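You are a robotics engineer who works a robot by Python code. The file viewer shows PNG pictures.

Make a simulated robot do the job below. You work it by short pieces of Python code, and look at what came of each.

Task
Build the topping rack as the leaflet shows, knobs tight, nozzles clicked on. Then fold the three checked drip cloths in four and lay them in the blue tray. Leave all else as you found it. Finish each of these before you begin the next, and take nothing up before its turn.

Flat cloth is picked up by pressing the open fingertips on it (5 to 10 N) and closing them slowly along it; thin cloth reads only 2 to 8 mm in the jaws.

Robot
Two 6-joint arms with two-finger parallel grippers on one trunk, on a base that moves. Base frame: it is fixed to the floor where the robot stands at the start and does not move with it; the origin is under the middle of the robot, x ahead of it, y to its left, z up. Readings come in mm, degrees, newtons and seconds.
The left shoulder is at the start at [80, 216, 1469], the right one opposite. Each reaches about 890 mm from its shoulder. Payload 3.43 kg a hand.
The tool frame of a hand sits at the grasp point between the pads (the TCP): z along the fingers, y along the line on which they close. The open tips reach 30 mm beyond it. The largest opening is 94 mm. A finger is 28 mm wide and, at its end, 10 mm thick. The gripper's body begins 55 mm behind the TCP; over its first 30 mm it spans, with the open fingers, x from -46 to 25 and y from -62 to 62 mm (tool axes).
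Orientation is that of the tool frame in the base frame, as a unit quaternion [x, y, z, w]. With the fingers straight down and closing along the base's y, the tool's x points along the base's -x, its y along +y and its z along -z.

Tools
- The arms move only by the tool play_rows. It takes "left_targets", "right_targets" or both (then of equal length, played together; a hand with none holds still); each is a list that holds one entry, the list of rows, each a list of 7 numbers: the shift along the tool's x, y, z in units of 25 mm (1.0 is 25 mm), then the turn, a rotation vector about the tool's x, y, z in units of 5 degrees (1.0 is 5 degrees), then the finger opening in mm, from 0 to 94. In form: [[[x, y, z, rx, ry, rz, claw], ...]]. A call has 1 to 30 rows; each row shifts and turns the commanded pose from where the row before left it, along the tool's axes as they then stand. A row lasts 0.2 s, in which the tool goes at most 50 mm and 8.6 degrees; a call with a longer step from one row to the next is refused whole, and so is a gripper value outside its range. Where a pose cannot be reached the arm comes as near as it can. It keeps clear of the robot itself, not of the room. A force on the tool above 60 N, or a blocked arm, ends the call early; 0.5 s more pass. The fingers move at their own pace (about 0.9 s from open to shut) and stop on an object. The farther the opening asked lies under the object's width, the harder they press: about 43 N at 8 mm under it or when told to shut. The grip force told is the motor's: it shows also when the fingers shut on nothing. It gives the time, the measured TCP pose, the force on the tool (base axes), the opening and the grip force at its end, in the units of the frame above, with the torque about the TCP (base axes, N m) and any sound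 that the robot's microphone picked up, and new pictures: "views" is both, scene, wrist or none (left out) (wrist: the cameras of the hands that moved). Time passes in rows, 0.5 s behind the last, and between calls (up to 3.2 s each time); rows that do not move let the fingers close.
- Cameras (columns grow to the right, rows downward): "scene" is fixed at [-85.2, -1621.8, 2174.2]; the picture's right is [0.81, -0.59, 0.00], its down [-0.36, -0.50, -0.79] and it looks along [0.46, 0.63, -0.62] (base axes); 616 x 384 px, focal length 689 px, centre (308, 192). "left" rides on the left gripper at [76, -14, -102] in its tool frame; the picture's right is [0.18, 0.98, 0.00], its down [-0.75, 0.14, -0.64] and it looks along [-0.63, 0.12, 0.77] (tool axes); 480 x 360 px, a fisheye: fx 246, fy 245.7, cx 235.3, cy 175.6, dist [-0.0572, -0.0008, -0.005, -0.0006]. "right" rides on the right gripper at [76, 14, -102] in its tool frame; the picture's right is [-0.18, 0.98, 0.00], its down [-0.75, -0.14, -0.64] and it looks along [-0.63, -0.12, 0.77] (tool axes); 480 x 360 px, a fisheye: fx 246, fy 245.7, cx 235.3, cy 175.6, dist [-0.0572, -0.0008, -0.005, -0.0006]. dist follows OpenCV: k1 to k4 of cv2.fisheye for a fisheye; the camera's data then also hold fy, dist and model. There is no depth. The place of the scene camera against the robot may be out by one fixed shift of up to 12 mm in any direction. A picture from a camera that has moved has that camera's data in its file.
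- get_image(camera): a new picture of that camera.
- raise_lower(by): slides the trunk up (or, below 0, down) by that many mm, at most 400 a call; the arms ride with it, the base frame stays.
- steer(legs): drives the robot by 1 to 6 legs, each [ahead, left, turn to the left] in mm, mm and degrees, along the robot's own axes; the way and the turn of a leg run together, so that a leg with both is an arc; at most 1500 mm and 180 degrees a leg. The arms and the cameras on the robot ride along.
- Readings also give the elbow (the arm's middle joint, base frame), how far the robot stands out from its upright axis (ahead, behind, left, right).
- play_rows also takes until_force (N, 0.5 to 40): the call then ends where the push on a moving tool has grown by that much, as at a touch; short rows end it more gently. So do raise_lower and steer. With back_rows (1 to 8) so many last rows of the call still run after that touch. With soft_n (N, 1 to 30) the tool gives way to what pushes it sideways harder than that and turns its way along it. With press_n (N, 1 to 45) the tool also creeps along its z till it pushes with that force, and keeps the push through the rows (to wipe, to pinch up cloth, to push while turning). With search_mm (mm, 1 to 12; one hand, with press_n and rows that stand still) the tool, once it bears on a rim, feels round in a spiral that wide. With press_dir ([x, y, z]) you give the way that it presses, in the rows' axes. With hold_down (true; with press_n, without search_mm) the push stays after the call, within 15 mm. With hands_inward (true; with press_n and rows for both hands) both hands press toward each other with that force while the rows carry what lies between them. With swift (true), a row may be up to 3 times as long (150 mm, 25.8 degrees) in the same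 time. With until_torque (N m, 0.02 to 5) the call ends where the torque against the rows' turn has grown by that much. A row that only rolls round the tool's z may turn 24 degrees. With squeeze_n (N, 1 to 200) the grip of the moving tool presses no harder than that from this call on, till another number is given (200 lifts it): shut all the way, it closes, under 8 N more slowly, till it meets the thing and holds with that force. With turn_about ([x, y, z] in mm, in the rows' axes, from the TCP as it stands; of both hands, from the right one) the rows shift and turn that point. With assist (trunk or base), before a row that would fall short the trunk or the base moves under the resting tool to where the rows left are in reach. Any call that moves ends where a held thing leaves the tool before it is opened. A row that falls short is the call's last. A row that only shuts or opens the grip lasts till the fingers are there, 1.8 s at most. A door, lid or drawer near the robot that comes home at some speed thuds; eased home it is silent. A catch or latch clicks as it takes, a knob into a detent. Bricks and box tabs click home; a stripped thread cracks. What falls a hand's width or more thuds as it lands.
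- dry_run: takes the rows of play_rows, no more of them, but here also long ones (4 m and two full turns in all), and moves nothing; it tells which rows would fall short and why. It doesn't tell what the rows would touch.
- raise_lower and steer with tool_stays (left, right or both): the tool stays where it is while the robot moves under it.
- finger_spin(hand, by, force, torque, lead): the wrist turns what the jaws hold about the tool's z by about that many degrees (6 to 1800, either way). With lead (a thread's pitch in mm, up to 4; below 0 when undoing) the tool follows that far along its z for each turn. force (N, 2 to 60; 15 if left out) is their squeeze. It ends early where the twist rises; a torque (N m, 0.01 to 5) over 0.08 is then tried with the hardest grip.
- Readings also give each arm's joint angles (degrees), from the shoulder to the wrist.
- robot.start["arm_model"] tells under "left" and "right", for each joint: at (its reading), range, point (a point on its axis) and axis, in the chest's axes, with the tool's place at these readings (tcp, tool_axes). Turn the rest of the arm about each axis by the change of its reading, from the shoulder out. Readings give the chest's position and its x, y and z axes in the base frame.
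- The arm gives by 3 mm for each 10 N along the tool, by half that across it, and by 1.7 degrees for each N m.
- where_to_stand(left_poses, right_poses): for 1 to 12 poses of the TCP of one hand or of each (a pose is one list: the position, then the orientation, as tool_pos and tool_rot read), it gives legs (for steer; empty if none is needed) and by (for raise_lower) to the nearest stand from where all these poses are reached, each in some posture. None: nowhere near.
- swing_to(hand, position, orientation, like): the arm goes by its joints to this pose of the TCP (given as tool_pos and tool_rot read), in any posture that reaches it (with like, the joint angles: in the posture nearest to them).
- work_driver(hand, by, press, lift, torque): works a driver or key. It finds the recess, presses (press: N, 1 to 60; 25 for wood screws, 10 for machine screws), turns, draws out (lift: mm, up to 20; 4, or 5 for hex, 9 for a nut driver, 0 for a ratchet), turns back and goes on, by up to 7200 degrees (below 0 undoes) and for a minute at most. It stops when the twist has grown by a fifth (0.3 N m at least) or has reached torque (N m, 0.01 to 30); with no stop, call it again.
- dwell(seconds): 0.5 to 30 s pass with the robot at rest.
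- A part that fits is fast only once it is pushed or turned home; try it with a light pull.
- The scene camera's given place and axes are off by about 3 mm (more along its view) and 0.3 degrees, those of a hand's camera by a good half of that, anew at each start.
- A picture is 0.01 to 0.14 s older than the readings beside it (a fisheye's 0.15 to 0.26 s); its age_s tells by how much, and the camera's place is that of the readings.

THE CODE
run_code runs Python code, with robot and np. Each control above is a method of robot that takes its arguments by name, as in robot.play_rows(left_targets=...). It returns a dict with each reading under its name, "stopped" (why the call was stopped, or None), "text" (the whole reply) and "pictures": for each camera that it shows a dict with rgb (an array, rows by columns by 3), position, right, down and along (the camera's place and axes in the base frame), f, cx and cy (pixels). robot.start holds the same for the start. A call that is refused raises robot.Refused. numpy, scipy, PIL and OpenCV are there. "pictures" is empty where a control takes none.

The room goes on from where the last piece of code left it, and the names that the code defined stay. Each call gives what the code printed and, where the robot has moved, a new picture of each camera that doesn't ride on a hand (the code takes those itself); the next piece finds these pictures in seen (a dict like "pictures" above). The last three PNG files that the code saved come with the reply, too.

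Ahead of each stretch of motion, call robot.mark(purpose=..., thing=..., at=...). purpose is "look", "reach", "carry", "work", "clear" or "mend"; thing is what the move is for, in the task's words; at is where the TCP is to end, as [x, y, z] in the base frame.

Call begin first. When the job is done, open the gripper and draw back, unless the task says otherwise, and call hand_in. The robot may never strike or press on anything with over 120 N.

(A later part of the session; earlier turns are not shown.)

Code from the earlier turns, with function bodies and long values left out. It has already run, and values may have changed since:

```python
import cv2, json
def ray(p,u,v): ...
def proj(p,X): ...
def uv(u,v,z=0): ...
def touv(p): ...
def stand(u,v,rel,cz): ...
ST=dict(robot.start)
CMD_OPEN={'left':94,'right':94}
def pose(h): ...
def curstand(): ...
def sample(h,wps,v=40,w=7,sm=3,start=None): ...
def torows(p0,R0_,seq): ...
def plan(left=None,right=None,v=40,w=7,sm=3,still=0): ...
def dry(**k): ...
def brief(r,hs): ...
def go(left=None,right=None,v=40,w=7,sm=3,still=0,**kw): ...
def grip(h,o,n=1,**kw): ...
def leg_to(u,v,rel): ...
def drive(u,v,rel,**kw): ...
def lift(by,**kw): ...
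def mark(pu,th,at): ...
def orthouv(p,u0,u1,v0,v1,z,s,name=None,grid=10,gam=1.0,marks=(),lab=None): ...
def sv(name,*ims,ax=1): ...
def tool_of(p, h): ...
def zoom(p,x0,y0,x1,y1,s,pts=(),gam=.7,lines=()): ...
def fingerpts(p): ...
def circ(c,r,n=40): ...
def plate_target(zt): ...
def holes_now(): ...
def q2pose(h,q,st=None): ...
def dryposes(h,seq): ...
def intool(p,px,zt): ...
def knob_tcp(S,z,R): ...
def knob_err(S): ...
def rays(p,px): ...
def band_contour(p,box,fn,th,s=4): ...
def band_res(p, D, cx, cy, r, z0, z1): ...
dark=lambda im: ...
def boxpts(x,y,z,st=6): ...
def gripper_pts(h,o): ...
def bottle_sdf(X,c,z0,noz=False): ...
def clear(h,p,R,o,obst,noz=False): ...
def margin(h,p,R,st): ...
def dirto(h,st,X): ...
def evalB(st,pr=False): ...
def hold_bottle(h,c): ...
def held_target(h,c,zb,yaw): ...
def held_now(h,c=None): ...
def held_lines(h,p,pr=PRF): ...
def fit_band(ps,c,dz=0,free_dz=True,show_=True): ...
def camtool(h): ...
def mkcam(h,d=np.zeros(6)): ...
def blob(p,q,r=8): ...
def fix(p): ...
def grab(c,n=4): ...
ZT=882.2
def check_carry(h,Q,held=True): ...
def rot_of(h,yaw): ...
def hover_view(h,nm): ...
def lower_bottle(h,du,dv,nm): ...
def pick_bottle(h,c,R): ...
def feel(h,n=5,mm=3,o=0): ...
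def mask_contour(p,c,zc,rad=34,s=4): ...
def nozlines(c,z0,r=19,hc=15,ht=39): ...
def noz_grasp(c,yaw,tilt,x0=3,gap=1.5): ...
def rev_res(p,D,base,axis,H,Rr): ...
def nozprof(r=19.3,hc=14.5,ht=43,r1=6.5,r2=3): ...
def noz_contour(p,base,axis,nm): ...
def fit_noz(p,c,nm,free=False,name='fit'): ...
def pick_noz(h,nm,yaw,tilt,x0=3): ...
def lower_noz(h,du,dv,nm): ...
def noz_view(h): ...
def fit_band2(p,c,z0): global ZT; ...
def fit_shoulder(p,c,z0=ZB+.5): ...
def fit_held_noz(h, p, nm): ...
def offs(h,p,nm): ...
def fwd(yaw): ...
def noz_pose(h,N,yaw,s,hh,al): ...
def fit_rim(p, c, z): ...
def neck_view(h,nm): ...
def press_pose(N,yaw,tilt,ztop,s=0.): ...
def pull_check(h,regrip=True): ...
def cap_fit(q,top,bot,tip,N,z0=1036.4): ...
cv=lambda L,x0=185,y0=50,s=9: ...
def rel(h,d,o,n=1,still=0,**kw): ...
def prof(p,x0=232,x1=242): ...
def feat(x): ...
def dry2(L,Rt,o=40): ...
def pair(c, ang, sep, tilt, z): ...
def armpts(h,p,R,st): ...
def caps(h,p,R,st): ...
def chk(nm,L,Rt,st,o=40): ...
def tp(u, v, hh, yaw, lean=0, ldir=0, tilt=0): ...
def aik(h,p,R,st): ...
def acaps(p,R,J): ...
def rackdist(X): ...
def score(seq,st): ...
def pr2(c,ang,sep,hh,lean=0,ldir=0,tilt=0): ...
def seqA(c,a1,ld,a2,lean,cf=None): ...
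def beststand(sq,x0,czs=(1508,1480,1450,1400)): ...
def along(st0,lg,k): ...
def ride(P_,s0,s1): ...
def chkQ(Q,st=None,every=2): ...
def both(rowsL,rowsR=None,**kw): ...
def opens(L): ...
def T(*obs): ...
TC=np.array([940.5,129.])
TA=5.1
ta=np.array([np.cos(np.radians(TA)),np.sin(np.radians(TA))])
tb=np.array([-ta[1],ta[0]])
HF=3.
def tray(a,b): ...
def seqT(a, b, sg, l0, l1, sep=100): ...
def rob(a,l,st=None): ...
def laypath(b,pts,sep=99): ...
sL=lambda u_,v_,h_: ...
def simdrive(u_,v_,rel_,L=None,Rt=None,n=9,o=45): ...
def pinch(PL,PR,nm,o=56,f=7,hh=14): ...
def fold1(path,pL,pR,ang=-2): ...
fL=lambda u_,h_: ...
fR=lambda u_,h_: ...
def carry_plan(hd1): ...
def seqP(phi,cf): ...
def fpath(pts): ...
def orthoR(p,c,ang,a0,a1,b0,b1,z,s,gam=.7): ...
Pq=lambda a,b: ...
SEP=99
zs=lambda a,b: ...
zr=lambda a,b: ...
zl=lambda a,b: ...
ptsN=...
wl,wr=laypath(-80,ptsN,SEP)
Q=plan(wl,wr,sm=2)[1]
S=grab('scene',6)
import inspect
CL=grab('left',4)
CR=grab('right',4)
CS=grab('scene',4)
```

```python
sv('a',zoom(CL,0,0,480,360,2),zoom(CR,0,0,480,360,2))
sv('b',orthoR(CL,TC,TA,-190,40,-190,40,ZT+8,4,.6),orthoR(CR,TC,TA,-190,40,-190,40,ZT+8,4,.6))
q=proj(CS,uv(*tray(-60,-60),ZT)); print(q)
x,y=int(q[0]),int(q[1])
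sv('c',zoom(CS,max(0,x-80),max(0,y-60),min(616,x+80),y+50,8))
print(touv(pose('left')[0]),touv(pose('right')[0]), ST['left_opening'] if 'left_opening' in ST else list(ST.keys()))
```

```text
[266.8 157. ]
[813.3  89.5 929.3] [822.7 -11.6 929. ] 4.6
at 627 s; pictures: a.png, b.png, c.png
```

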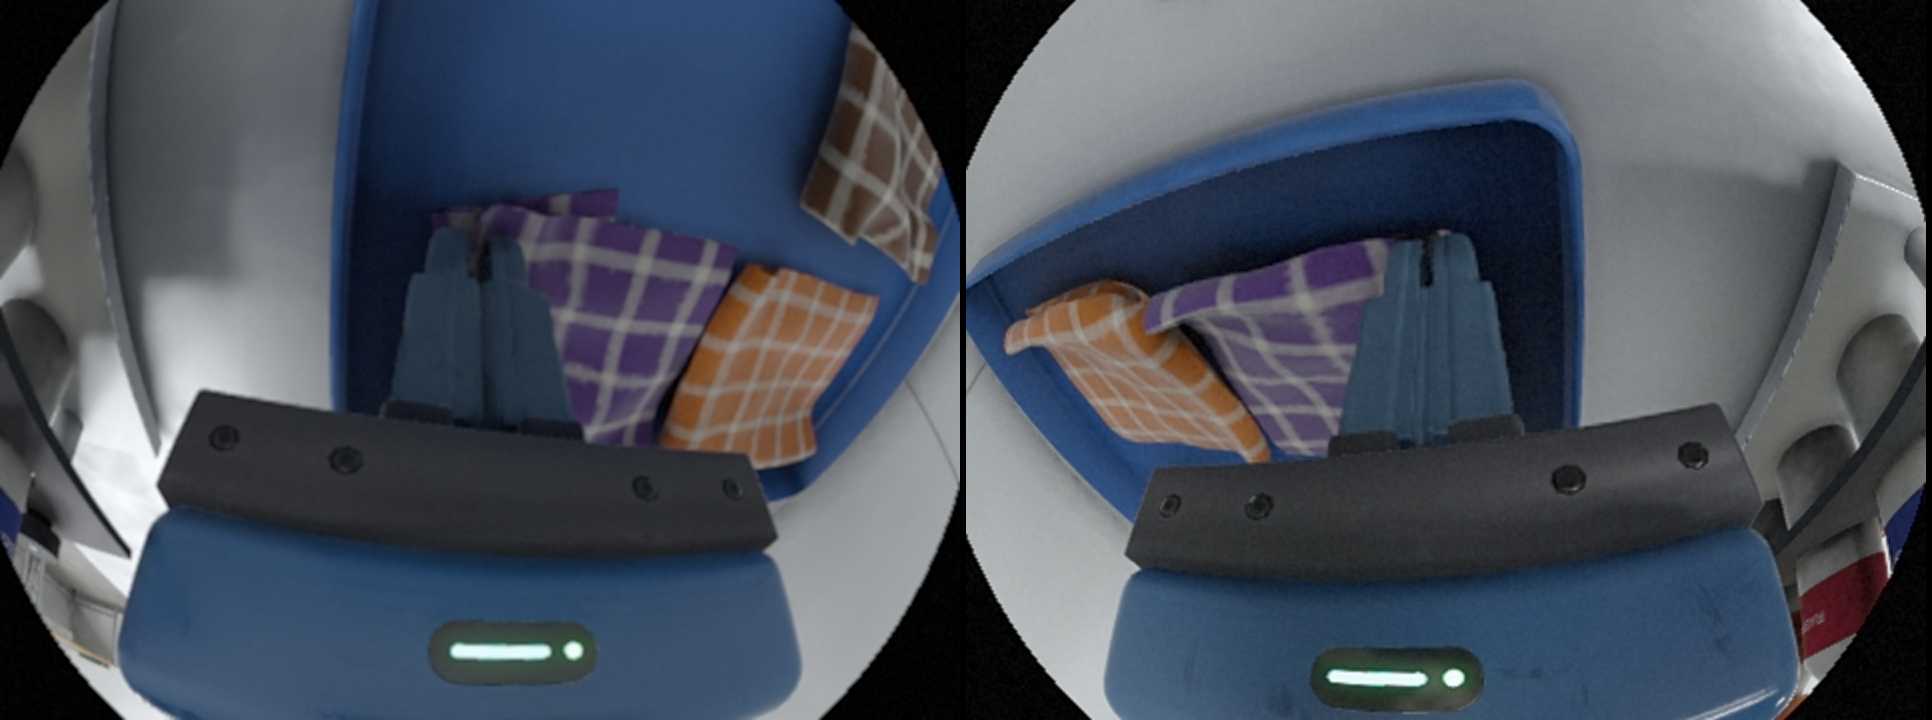

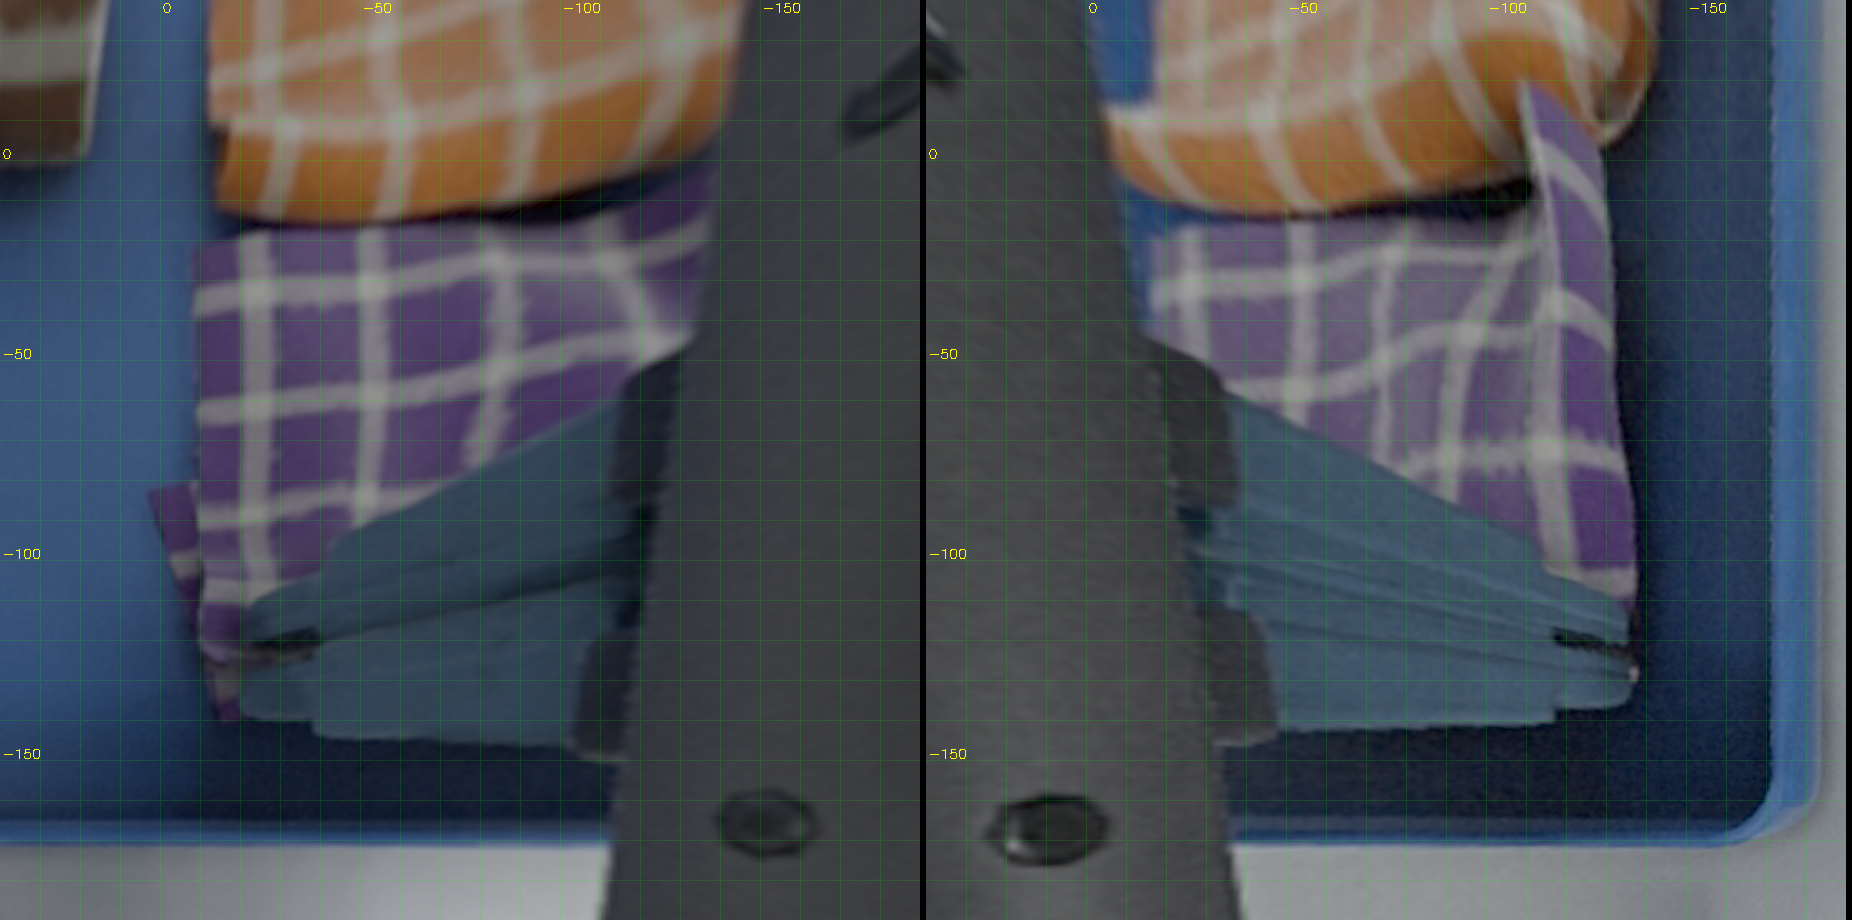

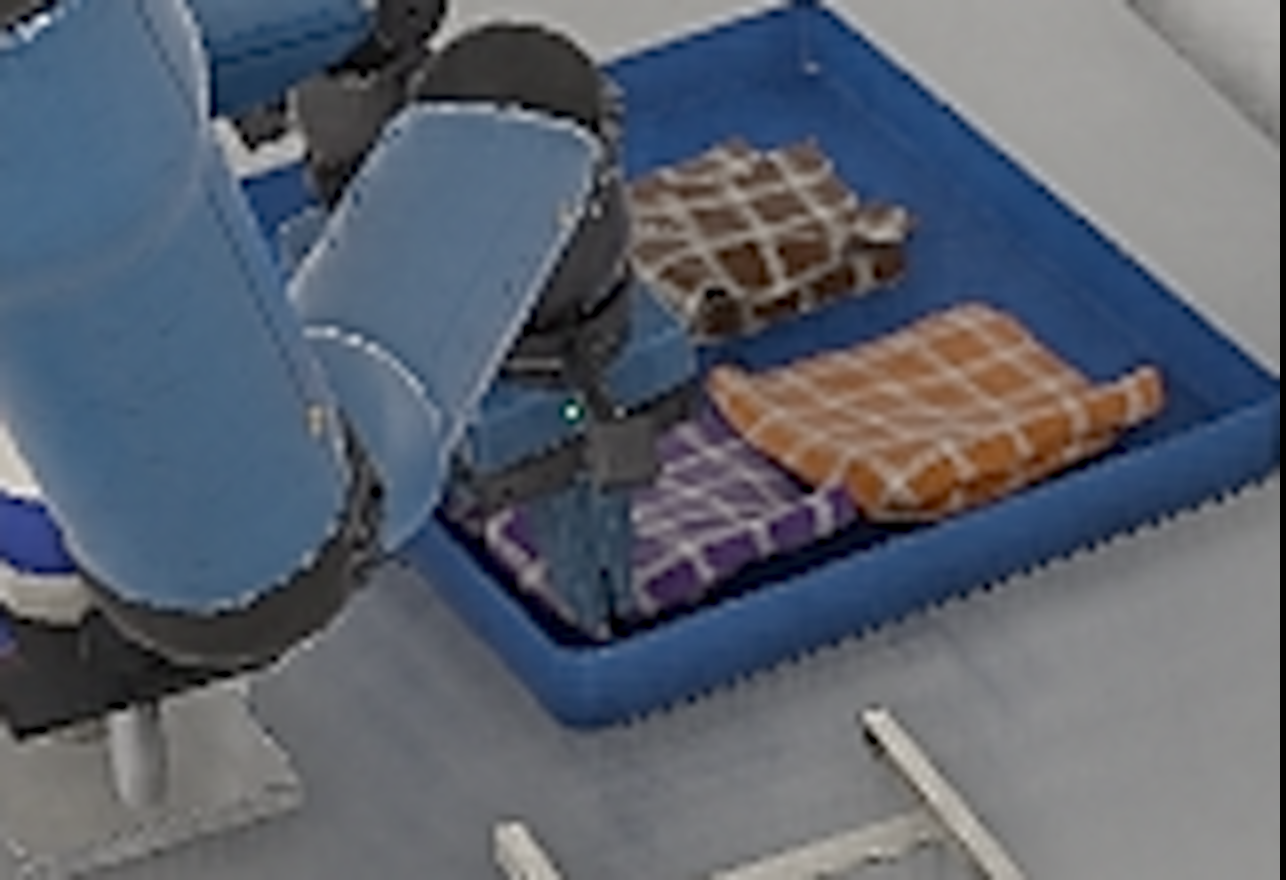

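```python
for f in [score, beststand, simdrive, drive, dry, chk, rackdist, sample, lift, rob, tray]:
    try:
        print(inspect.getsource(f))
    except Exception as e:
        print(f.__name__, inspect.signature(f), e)
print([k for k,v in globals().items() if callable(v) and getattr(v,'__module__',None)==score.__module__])
print(curstand(), ST['left_joints'] if 'left_joints' in ST else list(ST.keys()))
```

```text
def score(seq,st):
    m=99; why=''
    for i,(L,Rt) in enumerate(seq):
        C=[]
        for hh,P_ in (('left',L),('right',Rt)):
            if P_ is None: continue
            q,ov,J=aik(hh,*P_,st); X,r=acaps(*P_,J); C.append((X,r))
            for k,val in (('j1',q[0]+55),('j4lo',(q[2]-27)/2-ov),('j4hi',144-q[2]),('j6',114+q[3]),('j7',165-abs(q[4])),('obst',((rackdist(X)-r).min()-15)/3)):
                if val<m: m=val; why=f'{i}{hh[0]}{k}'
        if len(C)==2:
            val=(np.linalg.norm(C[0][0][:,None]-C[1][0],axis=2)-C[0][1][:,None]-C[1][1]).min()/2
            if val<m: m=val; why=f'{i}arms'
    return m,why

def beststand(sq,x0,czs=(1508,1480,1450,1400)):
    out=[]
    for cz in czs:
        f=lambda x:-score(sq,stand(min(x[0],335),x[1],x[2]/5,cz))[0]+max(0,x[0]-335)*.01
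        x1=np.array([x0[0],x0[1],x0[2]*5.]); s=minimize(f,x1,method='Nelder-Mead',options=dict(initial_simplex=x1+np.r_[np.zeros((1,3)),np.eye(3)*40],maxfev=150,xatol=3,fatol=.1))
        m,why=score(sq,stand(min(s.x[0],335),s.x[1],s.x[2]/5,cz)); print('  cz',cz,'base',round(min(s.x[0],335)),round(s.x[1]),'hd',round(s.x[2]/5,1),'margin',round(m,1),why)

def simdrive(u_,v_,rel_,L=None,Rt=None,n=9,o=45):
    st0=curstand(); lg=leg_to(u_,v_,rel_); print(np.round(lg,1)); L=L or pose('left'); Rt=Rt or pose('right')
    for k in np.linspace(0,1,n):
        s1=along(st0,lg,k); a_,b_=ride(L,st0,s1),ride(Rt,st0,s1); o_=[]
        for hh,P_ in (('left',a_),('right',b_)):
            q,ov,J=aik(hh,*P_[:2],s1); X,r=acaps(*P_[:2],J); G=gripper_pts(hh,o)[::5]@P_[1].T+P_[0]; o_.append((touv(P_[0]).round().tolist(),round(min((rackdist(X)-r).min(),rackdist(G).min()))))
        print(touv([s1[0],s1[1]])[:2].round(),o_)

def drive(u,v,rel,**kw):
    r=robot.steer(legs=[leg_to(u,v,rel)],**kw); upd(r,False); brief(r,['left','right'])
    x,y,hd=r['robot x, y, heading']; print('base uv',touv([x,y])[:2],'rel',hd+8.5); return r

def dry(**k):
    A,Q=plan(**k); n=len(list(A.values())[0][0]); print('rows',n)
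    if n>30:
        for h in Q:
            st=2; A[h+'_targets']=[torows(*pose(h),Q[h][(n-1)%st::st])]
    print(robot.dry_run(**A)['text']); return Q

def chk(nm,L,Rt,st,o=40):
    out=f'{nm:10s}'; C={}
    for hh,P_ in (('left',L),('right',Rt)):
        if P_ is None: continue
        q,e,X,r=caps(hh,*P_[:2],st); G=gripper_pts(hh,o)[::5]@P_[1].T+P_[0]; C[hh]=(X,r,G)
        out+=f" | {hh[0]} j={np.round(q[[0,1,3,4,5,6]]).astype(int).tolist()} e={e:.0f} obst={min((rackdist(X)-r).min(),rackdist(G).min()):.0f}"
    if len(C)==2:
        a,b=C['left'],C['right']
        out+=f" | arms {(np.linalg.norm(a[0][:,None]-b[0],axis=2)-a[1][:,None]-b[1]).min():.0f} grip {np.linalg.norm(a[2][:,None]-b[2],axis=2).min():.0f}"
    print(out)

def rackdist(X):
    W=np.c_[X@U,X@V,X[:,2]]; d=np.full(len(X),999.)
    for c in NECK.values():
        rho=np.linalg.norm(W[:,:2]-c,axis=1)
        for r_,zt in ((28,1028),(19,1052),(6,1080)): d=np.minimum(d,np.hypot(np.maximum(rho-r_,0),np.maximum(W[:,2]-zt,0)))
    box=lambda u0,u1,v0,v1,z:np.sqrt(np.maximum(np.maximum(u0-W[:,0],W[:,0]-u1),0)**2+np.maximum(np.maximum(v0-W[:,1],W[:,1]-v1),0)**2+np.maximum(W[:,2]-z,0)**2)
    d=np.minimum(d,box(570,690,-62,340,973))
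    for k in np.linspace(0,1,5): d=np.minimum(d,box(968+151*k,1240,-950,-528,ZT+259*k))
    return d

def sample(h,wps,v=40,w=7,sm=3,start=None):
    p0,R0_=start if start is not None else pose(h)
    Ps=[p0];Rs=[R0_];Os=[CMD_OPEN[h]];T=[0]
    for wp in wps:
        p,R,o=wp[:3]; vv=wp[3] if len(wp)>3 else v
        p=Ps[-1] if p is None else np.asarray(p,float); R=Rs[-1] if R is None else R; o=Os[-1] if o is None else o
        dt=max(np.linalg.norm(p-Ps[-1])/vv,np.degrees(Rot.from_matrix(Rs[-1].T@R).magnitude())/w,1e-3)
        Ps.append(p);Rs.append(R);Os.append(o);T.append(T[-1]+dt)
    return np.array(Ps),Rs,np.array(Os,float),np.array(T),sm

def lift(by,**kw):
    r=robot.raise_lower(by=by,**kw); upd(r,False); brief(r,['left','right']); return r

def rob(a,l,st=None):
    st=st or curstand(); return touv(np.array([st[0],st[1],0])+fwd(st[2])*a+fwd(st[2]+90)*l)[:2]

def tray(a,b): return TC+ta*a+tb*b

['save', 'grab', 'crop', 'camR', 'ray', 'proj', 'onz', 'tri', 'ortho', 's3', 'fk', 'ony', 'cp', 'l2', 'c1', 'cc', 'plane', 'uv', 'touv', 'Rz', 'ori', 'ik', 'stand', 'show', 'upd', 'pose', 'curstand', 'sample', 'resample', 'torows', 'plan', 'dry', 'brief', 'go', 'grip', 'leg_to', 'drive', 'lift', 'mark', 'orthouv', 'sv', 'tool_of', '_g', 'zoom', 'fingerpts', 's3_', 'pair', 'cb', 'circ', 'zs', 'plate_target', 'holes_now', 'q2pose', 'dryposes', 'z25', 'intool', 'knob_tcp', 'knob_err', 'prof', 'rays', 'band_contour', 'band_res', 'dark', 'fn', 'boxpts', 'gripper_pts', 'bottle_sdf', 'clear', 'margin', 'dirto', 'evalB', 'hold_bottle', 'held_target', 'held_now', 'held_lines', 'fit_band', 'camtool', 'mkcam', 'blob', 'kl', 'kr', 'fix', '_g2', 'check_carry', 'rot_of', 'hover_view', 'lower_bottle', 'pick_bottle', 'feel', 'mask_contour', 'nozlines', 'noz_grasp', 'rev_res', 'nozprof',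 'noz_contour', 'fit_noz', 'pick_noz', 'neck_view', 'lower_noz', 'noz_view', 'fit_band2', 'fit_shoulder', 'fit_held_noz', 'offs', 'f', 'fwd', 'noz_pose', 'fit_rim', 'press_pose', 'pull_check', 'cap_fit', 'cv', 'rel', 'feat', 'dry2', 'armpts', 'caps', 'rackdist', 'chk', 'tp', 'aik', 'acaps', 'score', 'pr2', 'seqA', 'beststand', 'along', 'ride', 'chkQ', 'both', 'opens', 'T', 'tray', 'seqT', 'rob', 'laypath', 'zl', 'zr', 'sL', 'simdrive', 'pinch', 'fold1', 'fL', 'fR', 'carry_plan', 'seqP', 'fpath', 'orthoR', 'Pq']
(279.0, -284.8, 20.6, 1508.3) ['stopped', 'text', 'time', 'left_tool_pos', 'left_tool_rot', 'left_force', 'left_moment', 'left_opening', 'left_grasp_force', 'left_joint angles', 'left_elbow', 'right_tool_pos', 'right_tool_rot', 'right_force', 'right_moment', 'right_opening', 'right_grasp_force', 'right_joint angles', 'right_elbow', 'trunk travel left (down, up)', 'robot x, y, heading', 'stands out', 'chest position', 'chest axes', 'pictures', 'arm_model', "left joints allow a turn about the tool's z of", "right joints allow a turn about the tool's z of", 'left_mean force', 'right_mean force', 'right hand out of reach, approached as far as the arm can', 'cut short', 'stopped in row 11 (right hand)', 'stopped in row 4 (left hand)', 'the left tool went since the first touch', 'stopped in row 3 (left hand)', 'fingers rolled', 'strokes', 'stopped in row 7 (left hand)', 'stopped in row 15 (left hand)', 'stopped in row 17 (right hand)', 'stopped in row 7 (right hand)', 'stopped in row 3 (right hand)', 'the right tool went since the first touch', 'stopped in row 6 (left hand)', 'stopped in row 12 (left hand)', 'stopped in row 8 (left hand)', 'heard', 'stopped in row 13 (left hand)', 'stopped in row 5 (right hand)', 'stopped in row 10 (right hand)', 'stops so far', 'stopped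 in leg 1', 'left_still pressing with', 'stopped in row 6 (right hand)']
at 627 s; pictures: none, as the robot has not moved
```

```python
def seqRot(rot,a0=-88,bs=(80,40,-20,-70),hs=(150,105,70,14),les=(10,12,10,5),tilt=3):
    return [pr2(tray(a0,b_),TA+rot,SEP,HF+h_,le,180+TA+rot,tilt) for b_,h_,le in zip(bs,hs,les)]
for rot in (90,75,60):
    sq=seqRot(rot); print('rot',rot,'here',score(sq,curstand()))
    beststand(sq,(330,-300,50),czs=(1508,1450))
```

```text
rot 90 here (np.float64(-58.938231278108475), '0rj4lo')
  cz 1508 base 335 -262 hd 45.7 margin -2.5 3arms
  cz 1450 base 335 -311 hd 51.6 margin -1.5 3arms
rot 75 here (np.float64(-40.718093159271945), '0rj4lo')
  cz 1508 base 335 -248 hd 42.1 margin 5.8 3arms
  cz 1450 base 331 -267 hd 49.8 margin 5.5 3lobst
rot 60 here (np.float64(-23.092201988140143), '0rj4lo')
  cz 1508 base 308 -159 hd 33.2 margin 9.3 3lobst
  cz 1450 base 335 -279 hd 49.3 margin 5.5 3lobst
at 627 s; pictures: none, as the robot has not moved
```

```python
ptsU=[(-122,40,8,0,14),(-116,90,11,0,22),(-105,135,15,0,22),(-85,160,18,0,20)]
wl,wr=laypath(-80,ptsU,SEP)
Q=plan(wl,wr,sm=2)[1]; chkQ(Q); dry(left=wl,right=wr,sm=2); print(CMD_OPEN)
for le in (18,25,32,40):
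    for a_ in (10,30):
        print(le,a_,score([pr2(tray(a_,-80),TA,SEP,HF+105,le,180+TA,3)],curstand()),score([pr2(tray(a_,-80),TA,SEP,HF+150,le,180+TA,3)],curstand()))
```

```text
margin (np.float64(6.563651378501594), '0lobst') gripper-obst [54. 63.] gripper-gripper 11
rows 9
every row is in reach
{'left': 0.0, 'right': 0.0}
18 10 (np.float64(1.3362249791974676), '0lj4lo') (np.float64(8.628291258375274), '0lj4lo')
18 30 (np.float64(-16.677749615063387), '0lj4lo') (np.float64(1.297369784465623), '0lj4lo')
25 10 (np.float64(8.800174832865423), '0lj4lo') (np.float64(13.973832478668633), '0lj4lo')
25 30 (np.float64(2.0221354665703366), '0lj4lo') (np.float64(9.238422268233656), '0lj4lo')
32 10 (np.float64(12.95309161485396), '0lj4lo') (np.float64(14.827033874012116), '0arms')
32 30 (np.float64(8.195831304433455), '0lj4lo') (np.float64(13.728849012947421), '0lj4lo')
40 10 (np.float64(12.551504142052883), '0lobst') (np.float64(14.827033874012116), '0arms')
40 30 (np.float64(11.884204102337975), '0lj4lo') (np.float64(14.82703387401213), '0arms')
at 627 s; pictures: scene
```

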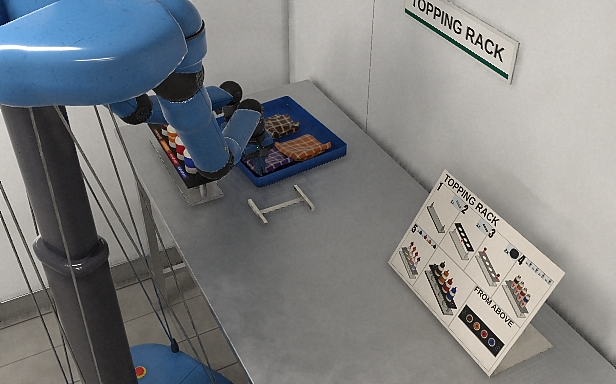

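```python
ptsU=[(-122,40,8,0,14),(-115,90,12,0,22),(-98,135,21,0,22),(-60,165,31,0,20)]
wl,wr=laypath(-80,ptsU,SEP)
Q=plan(wl,wr,sm=2)[1]; chkQ(Q)
mark('mend','purple checked drip cloth',wl[-1][0])
r=go(left=wl,right=wr,sm=2,still=3)
HL=grab('left',4); HR=grab('right',4); HS=grab('scene',4)
sv('a',zoom(HL,0,0,480,360,2),zoom(HR,0,0,480,360,2))
q=proj(HS,uv(*tray(-60,-60),ZT+50)); x,y=int(q[0]),int(q[1])
sv('c',zoom(HS,x-70,y-60,x+80,y+50,8))
```

```text
margin (np.float64(6.524949094242113), '0lobst') gripper-obst [54. 63.] gripper-gripper 11
t 629.8 stopped: None | chest z 1508.3
  left uv [ 868.5   93.6 1075.6] tool_pos=[872.8, -35.8, 1075.6] force=[-1.2, -1.3, 1.8] moment=[0.2, -0.34, -0.08] opening=4.6 grasp_force=8.3 joint angles=[-16.3, 23.3, 0.0, 84.4, 7.0, -77.4, -98.2]
  right uv [ 878.    -7.5 1076.4] tool_pos=[867.2, -137.2, 1076.4] force=[0.2, 2.3, -1.4] moment=[-0.01, -0.11, 0.09] opening=2.1 grasp_force=40.2 joint angles=[-23.2, 18.5, 0.0, 92.0, -19.8, -86.7, -47.1]
  >> left joints allow a turn about the tool's z of: [70.0, -150.0] | right joints allow a turn about the tool's z of: [150.0, -120.0] | stops so far: 1
at 632 s; pictures: scene, a.png, c.png
```

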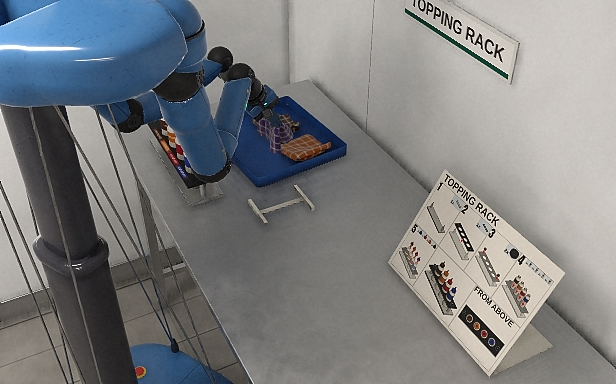

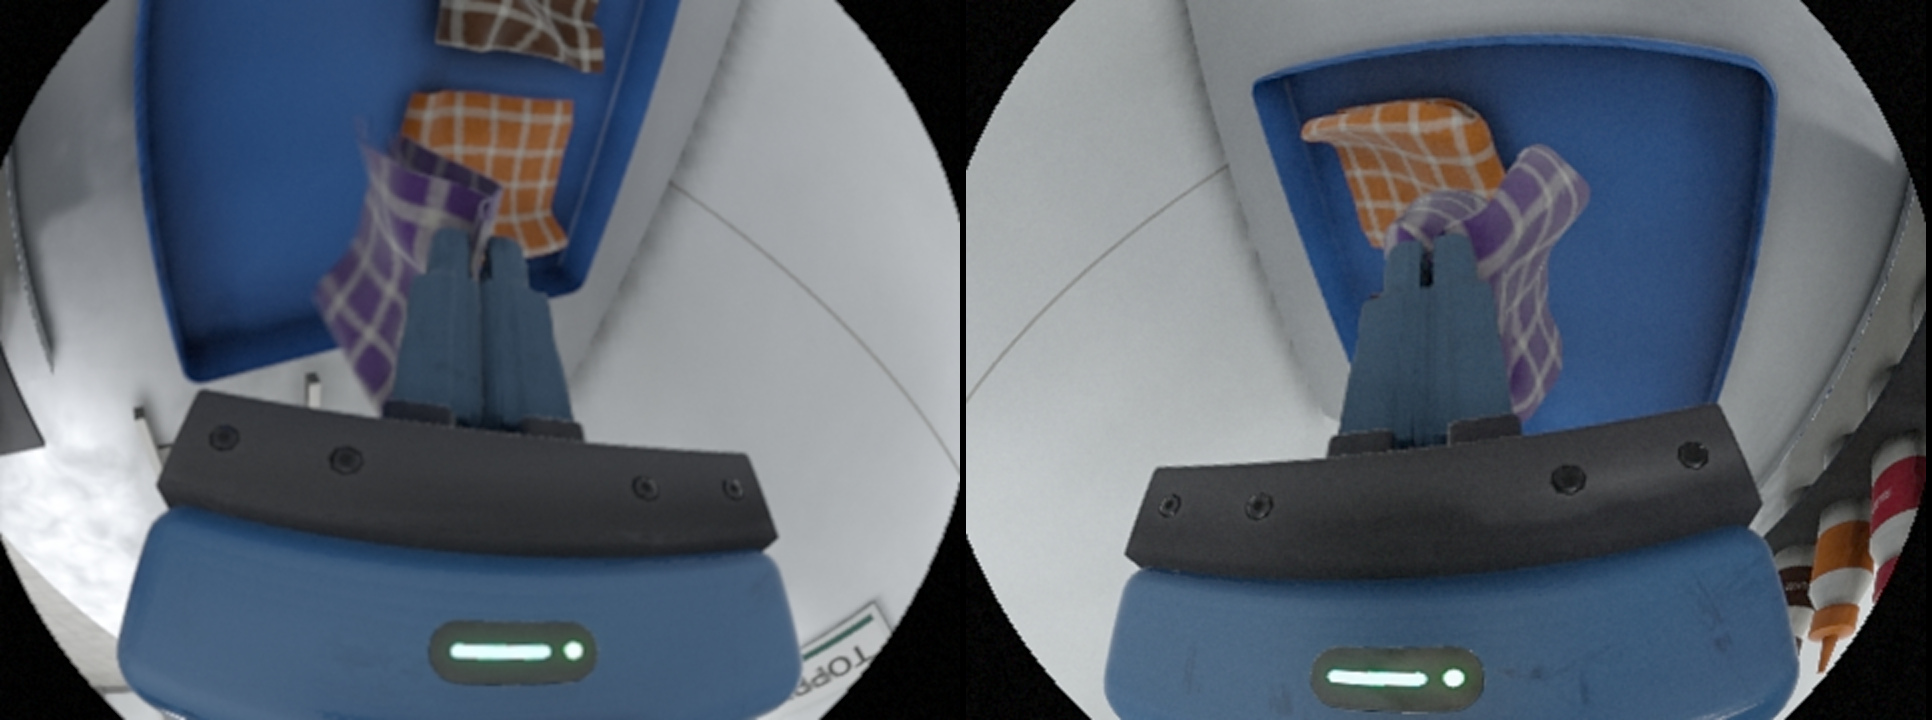

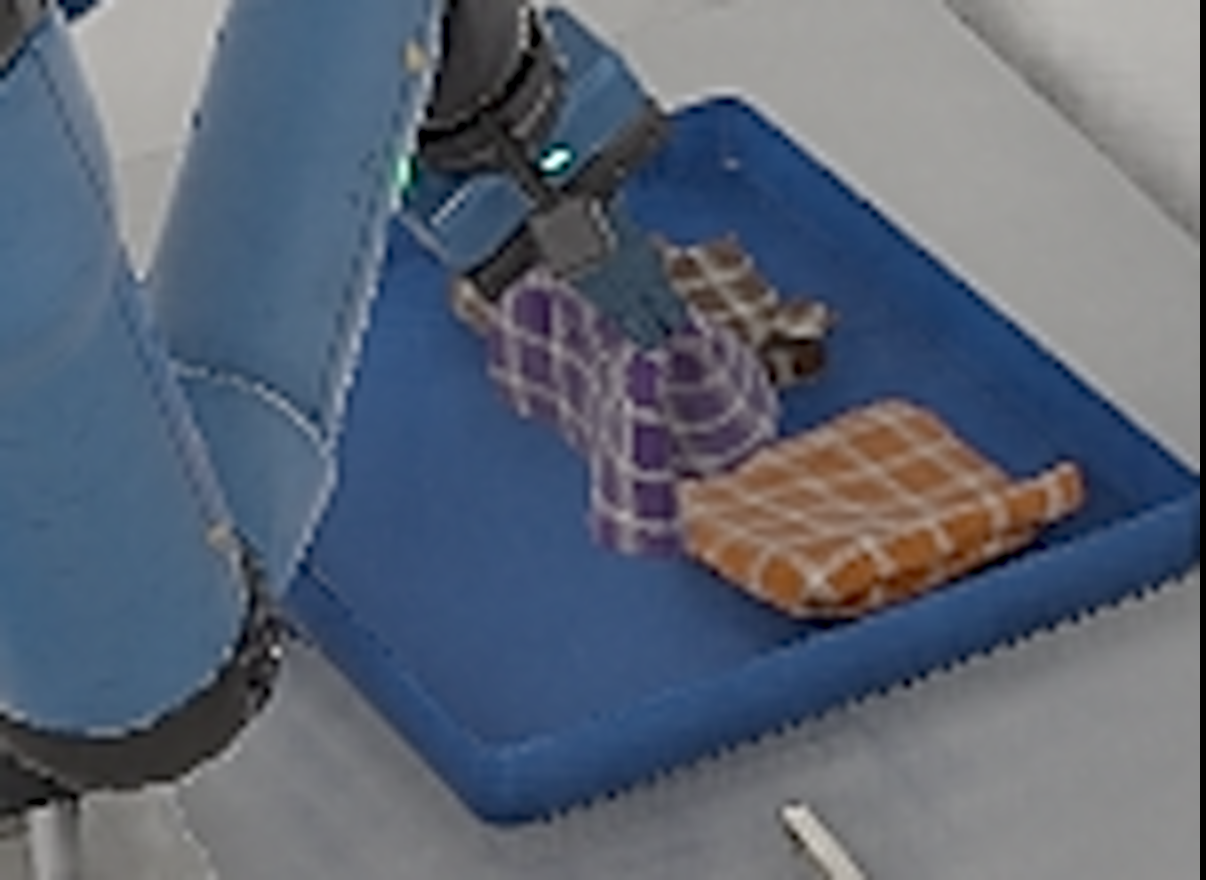

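```python
def gridzoom(p,x0,y0,x1,y1,s,gam=.6,step=10):
    im=zoom(p,x0,y0,x1,y1,s,gam=gam)
    for x in range(int(np.ceil(x0/step)*step),x1,step):
        X=int((x-x0+.5)*s); cv2.line(im,(X,0),(X,8),(255,255,0),1); cv2.putText(im,str(x),(X-12,22),0,.4,(255,255,0),1)
    for y in range(int(np.ceil(y0/step)*step),y1,step):
        Y=int((y-y0+.5)*s); cv2.line(im,(0,Y),(8,Y),(255,255,0),1); cv2.putText(im,str(y),(10,Y+4),0,.4,(255,255,0),1)
    return im
sv('a',gridzoom(HL,145,50,275,215,7),gridzoom(HR,195,55,325,220,7))
sv('b',gridzoom(HS,240,100,310,162,16))
def totray(X):
    w=touv(X); d=w[:2]-TC; return np.array([d@ta,d@tb,w[2]-ZT-HF])
for h,P_ in (('left',HL),('right',HR)):
    p,R=pose(h); print(h,'tip',totray(p+R[:,2]*30).round(1),'cam',totray(np.array(P_['position'])).round(1))
print('scene',totray(np.array(HS['position'])).round(1))
```

```text
left tip [-59.5 -30.5 164.7] cam [-137.7   53.2  268. ]
right tip [ -59.2 -128.9  165.4] cam [-134.8 -211.   266.7]
scene [ -937.1 -1668.9  1289. ]
at 632 s; pictures: a.png, b.png
```

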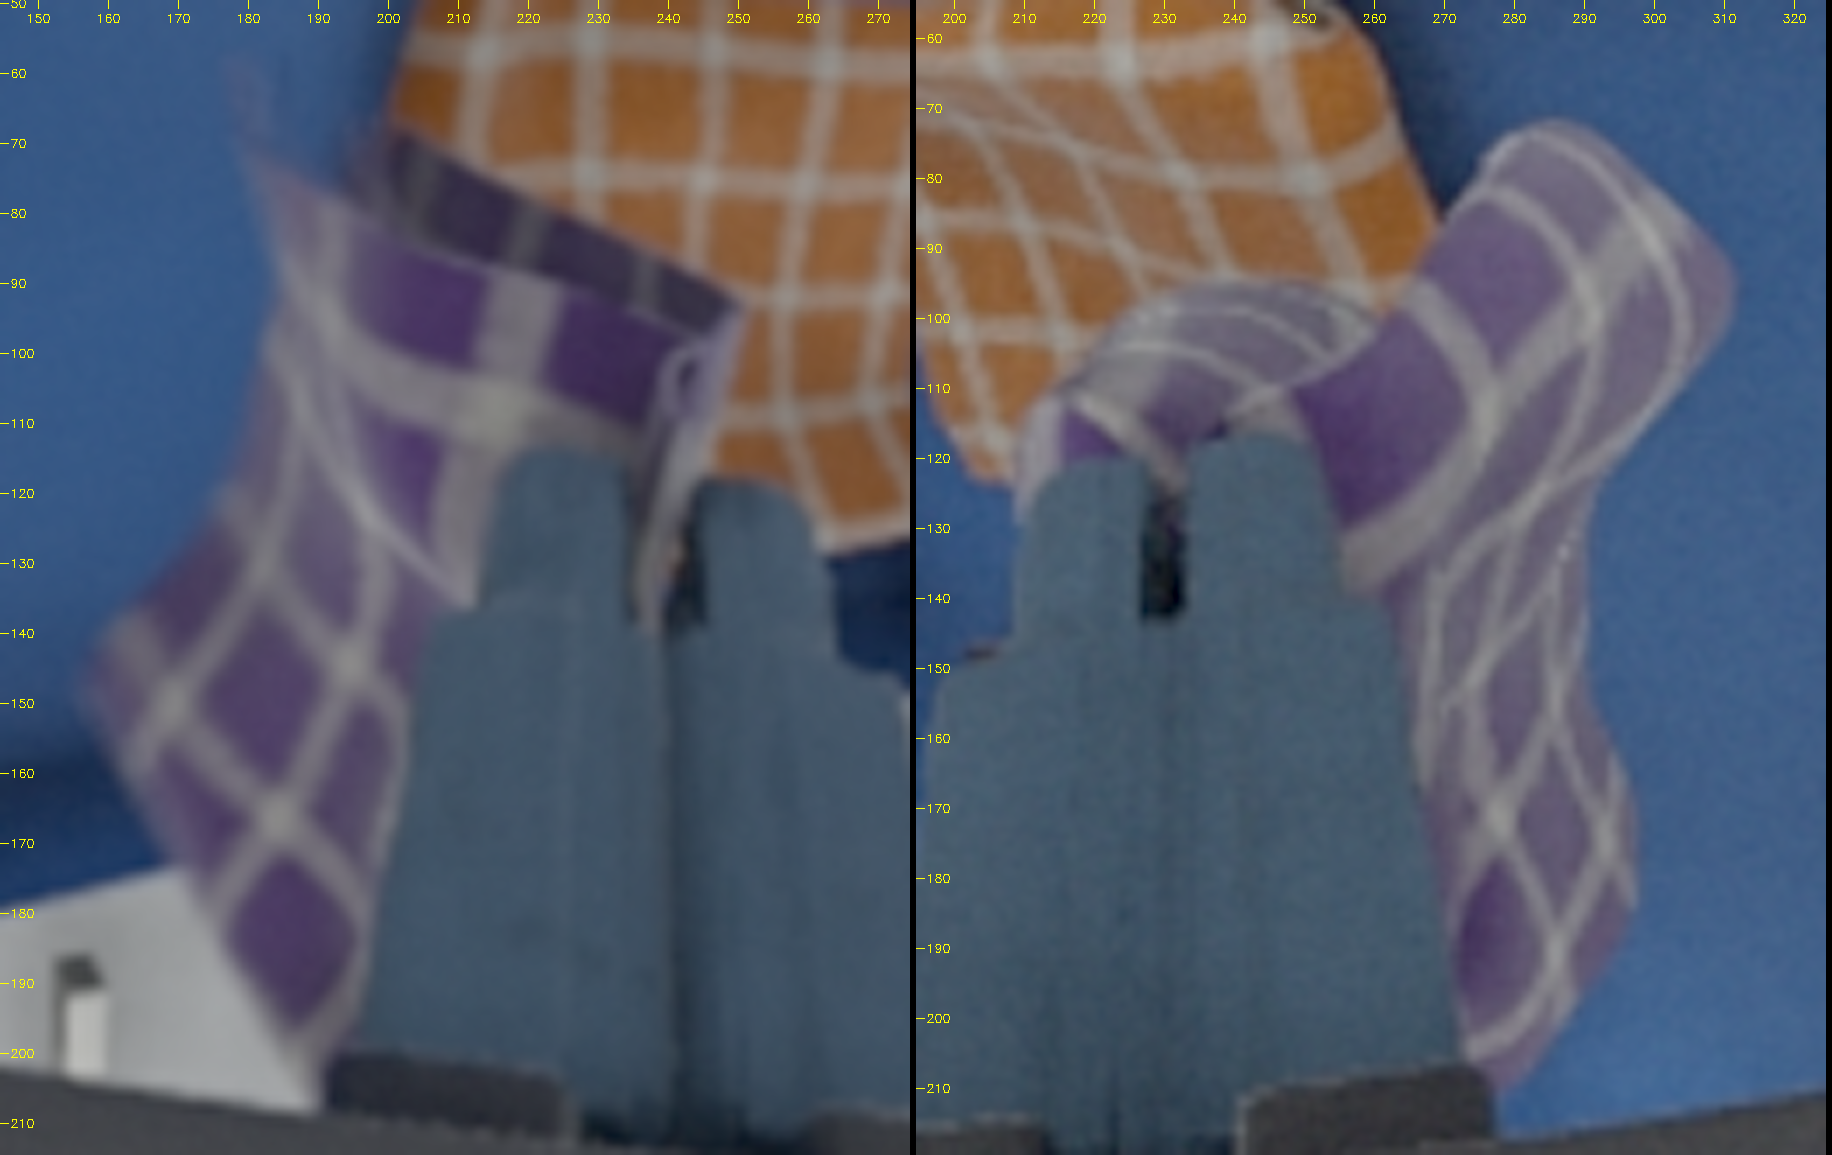

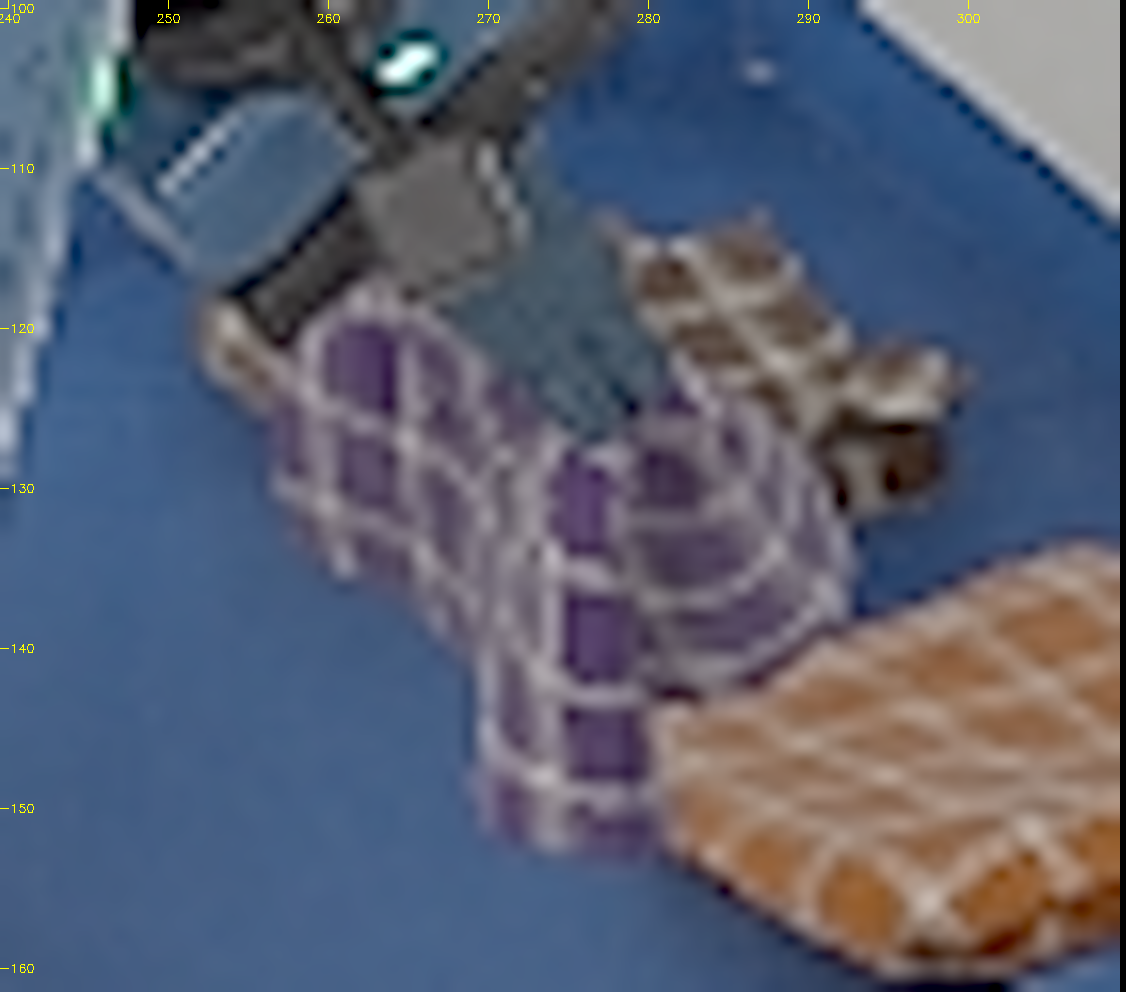

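```python
def epi(p,x,y,ds):
    o=np.array(p['position'],float); d=ray(p,x,y); d=d[1] if isinstance(d,tuple) else d
    return [o+d*k for k in ds]
for nm,(x,y) in dict(c1=(179,58),b1=(182,73),c2=(196,68),tube=(156,147)).items():
    print(nm)
    for X in epi(HL,x,y,np.arange(150,330,20)):
        print('   ',totray(X).round(),'R',proj(HR,X).round(),'S',proj(HS,X).round(1))
```

```text
c1
    [-89.  11. 133.] R [298. 234.] S [246.2 114. ]
    [-82.   5. 115.] R [299. 217.] S [249.1 119. ]
    [-76.  -0.  97.] R [299. 200.] S [252.1 124. ]
    [-69.  -6.  79.] R [299. 184.] S [255. 129.]
    [-63. -12.  61.] R [299. 170.] S [257.9 133.9]
    [-56. -17.  42.] R [299. 156.] S [260.7 138.7]
    [-50. -23.  24.] R [298. 143.] S [263.6 143.6]
    [-43. -28.   6.] R [298. 131.] S [266.4 148.3]
    [-36. -34. -12.] R [297. 120.] S [269.2 153.1]
b1
    [-87.   2. 136.] R [296. 232.] S [247.9 114.1]
    [-80.  -5. 119.] R [296. 214.] S [251.1 119.2]
    [-74. -12. 101.] R [296. 196.] S [254.3 124.2]
    [-67. -18.  84.] R [296. 179.] S [257.4 129.2]
    [-60. -25.  66.] R [295. 164.] S [260.5 134.1]
    [-53. -32.  49.] R [295. 149.] S [263.6 139.1]
    [-47. -39.  31.] R [294. 135.] S [266.7 143.9]
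    [-40. -46.  14.] R [293. 123.] S [269.8 148.8]
    [-33. -52.  -4.] R [292. 111.] S [272.8 153.6]
c2
    [-79.   6. 138.] R [288. 233.] S [249.5 112.3]
    [-71.  -1. 121.] R [288. 215.] S [252.9 117.2]
    [-64.  -7. 104.] R [287. 198.] S [256.3 122. ]
    [-56. -14.  86.] R [286. 182.] S [259.6 126.8]
    [-48. -20.  69.] R [285. 166.] S [263.  131.5]
    [-40. -26.  52.] R [284. 152.] S [266.2 136.1]
    [-32. -33.  35.] R [283. 139.] S [269.5 140.8]
    [-25. -39.  17.] R [282. 127.] S [272.7 145.4]
    [-17. -45.   0.] R [280. 115.] S [275.9 149.9]
tube
    [-107.  -38.  153.] R [311. 228.] S [248.2 117.1]
    [-103.  -50.  137.] R [314. 205.] S [251.5 122.7]
    [-99. -62. 122.] R [315. 181.] S [254.8 128.3]
    [-95. -74. 107.] R [316. 158.] S [258.1 133.9]
    [-91. -86.  91.] R [317. 136.] S [261.4 139.4]
    [-87. -98.  76.] R [316. 116.] S [264.6 145. ]
    [ -83. -110.   60.] R [316.  96.] S [267.9 150.5]
    [ -79. -122.   45.] R [315.  79.] S [271.1 156. ]
    [ -74. -135.   30.] R [314.  63.] S [274.4 161.5]
at 632 s; pictures: none, as the robot has not moved
```

```python
def pr3(a,b,rot,hL,hR,leL,leR,tL=3,tR=3,sep=SEP):
    ang=TA+rot; l=np.array([-np.sin(np.radians(ang)),np.cos(np.radians(ang))]); c=tray(a,b)
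    return tp(*(c+l*sep/2),HF+hL,ang-90,leL,180+ang,tL),tp(*(c-l*sep/2),HF+hR,ang+90,leR,180+ang,tR)
st0=curstand()
for rot in (90,82,75):
  for (leL,leR) in ((25,28),(18,30),(10,30)):
    print(rot,leL,leR,[ (b_,round(float(m),1),w) for b_ in (20,45,70) for m,w in [score([pr3(-88,b_,rot,92,105,leL,leR)],st0)]])
  for (leL,leR) in ((7,7),(0,12),(-5,15),(0,20)):
    print('   end',rot,leL,leR,[ (b_,round(float(m),1),w) for b_ in (-90,-110,-130) for m,w in [score([pr3(-88,b_,rot,14,14,leL,leR)],st0)]])
```

```text
90 25 28 [(20, -1.8, '0rj4lo'), (45, -17.8, '0rj4lo'), (70, -32.9, '0rj4lo')]
90 18 30 [(20, -0.1, '0rj4lo'), (45, -15.3, '0rj4lo'), (70, -30.2, '0rj4lo')]
90 10 30 [(20, -0.1, '0rj4lo'), (45, -15.3, '0rj4lo'), (70, -30.2, '0rj4lo')]
   end 90 7 7 [(-90, -20.4, '0rj4lo'), (-110, -10.4, '0rj4lo'), (-130, -5.9, '0arms')]
   end 90 0 12 [(-90, -12.1, '0rj4lo'), (-110, -1.2, '0rj4lo'), (-130, 3.9, '0rj4lo')]
   end 90 -5 15 [(-90, -7.9, '0rj4lo'), (-110, 1.4, '0rj4lo'), (-130, 5.4, '0rj4lo')]
   end 90 0 20 [(-90, -1.0, '0rj4lo'), (-110, 3.9, '0rj4lo'), (-130, 7.0, '0rj4lo')]
82 25 28 [(20, 5.4, '0arms'), (45, -1.3, '0rj4lo'), (70, -17.8, '0rj4lo')]
82 18 30 [(20, 7.0, '0rj4lo'), (45, 0.8, '0rj4lo'), (70, -14.6, '0rj4lo')]
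82 10 30 [(20, 7.0, '0rj4lo'), (45, 0.8, '0rj4lo'), (70, -14.6, '0rj4lo')]
   end 82 7 7 [(-90, -13.1, '0rj4lo'), (-110, -1.7, '0rj4lo'), (-130, -1.1, '0arms')]
   end 82 0 12 [(-90, -1.7, '0rj4lo'), (-110, 3.8, '0rj4lo'), (-130, 6.9, '0lobst')]
   end 82 -5 15 [(-90, 1.7, '0rj4lo'), (-110, 5.6, '0lobst'), (-130, 6.0, '0lobst')]
   end 82 0 20 [(-90, 5.0, '0rj4lo'), (-110, 5.6, '0lobst'), (-130, 6.9, '0lobst')]
75 25 28 [(20, 9.7, '0arms'), (45, 5.2, '0rj4lo'), (70, -4.3, '0rj4lo')]
75 18 30 [(20, 10.9, '0rj4lo'), (45, 6.5, '0rj4lo'), (70, -0.7, '0rj4lo')]
75 10 30 [(20, 10.9, '0rj4lo'), (45, 6.5, '0rj4lo'), (70, -0.7, '0rj4lo')]
   end 75 7 7 [(-90, -6.4, '0rj4lo'), (-110, 2.4, '0rj4lo'), (-130, 2.5, '0arms')]
   end 75 0 12 [(-90, 3.1, '0rj4lo'), (-110, 5.6, '0lobst'), (-130, 6.5, '0lobst')]
   end 75 -5 15 [(-90, 5.6, '0rj4lo'), (-110, 6.2, '0lobst'), (-130, 6.4, '0lobst')]
   end 75 0 20 [(-90, 5.4, '0lobst'), (-110, 5.6, '0lobst'), (-130, 6.5, '0lobst')]
at 632 s; pictures: none, as the robot has not moved
```

```python
print(ST['stands out'])
# b, a, rot, hL, hR, leanL, leanR, mm/row
SW=[(85,-74,80,140,150,24,30,22),(80,-76,83,98,111,24,30,16),(60,-77,84,89,104,22,29,11),(25,-79,85,83,98,19,27,14),(-10,-80,86,70,82,14,24,16),(-40,-81,86,50,56,9,21,16),(-68,-82,87,28,30,5,18,16),(-95,-83,87,18,18,3,15,16),(-128,-84,87,14,14,2,13,10)]
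def sweep(SW): return [pr3(a_,b_,ro,hL,hR,lL,lR) for b_,a_,ro,hL,hR,lL,lR,sp in SW]
sq=sweep(SW)
for hd in (36,39,42,45,48):
    print(hd,[(v_,round(float(m),1),w) for v_ in (-244,-220,-200) for m,w in [score(sq,stand(322.5,v_,hd,1508.3))]],[(round(float(m),1),w) for m,w in [score(sq,stand(332,-236,hd,1508.3))]])
```

```text
[670.0, 370.0, 320.0, 350.0]
36 [(-244, -1.5, '1rj4lo'), (-220, 6.4, '1rj4lo'), (-200, 6.2, '8arms')] [(4.5, '1rj4lo')]
39 [(-244, 3.5, '8lj4lo'), (-220, 3.4, '8lj4lo'), (-200, 3.1, '8lj4lo')] [(6.6, '8lj4lo')]
42 [(-244, -2.5, '8lj4lo'), (-220, -2.4, '8lj4lo'), (-200, -3.0, '8lj4lo')] [(2.8, '8lj4lo')]
45 [(-244, -13.4, '8lj4lo'), (-220, -13.1, '8lj4lo'), (-200, -13.6, '8lj4lo')] [(-3.9, '8lj4lo')]
48 [(-244, -22.6, '8lj4lo'), (-220, -22.2, '8lj4lo'), (-200, -22.5, '8lj4lo')] [(-14.4, '8lj4lo')]
at 632 s; pictures: none, as the robot has not moved
```

```python
print(curstand(), touv(pose('left')[0]), touv(pose('right')[0]), ST['left_opening'], ST['right_opening'], ST['time'])
for (u_,v_,hd) in ((328,-228,37.5),(330,-228,38),(330,-232,38.5),(332,-228,38)):
    print((u_,v_,hd),score(sq,stand(u_,v_,hd,1508.3)))
simdrive(330,-228,38,o=5,n=5)
```

```text
(279.0, -284.7, 20.6, 1508.3) [ 868.5   93.6 1075.6] [ 878.    -7.5 1076.4] 4.6 2.1 629.8
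(328, -228, 37.5) (np.float64(7.067082446757446), '8lj4lo')
(330, -228, 38) (np.float64(7.093527203543342), '8lj4lo')
(330, -232, 38.5) (np.float64(6.561459349533877), '8lj4lo')
(332, -228, 38) (np.float64(7.642693264929502), '8lj4lo')
[15.1  8.7  8.9]
[ 318. -240.] [([869.0, 94.0, 1076.0], 74), ([878.0, -8.0, 1076.0], 143)]
[ 320. -237.] [([857.0, 118.0, 1076.0], 80), ([871.0, 18.0, 1076.0], 138)]
[ 322. -233.] [([845.0, 143.0, 1076.0], 81), ([862.0, 43.0, 1076.0], 132)]
[ 324. -229.] [([832.0, 167.0, 1076.0], 85), ([853.0, 68.0, 1076.0], 120)]
[ 326. -225.] [([818.0, 190.0, 1076.0], 90), ([843.0, 92.0, 1076.0], 109)]
at 632 s; pictures: none, as the robot has not moved
```

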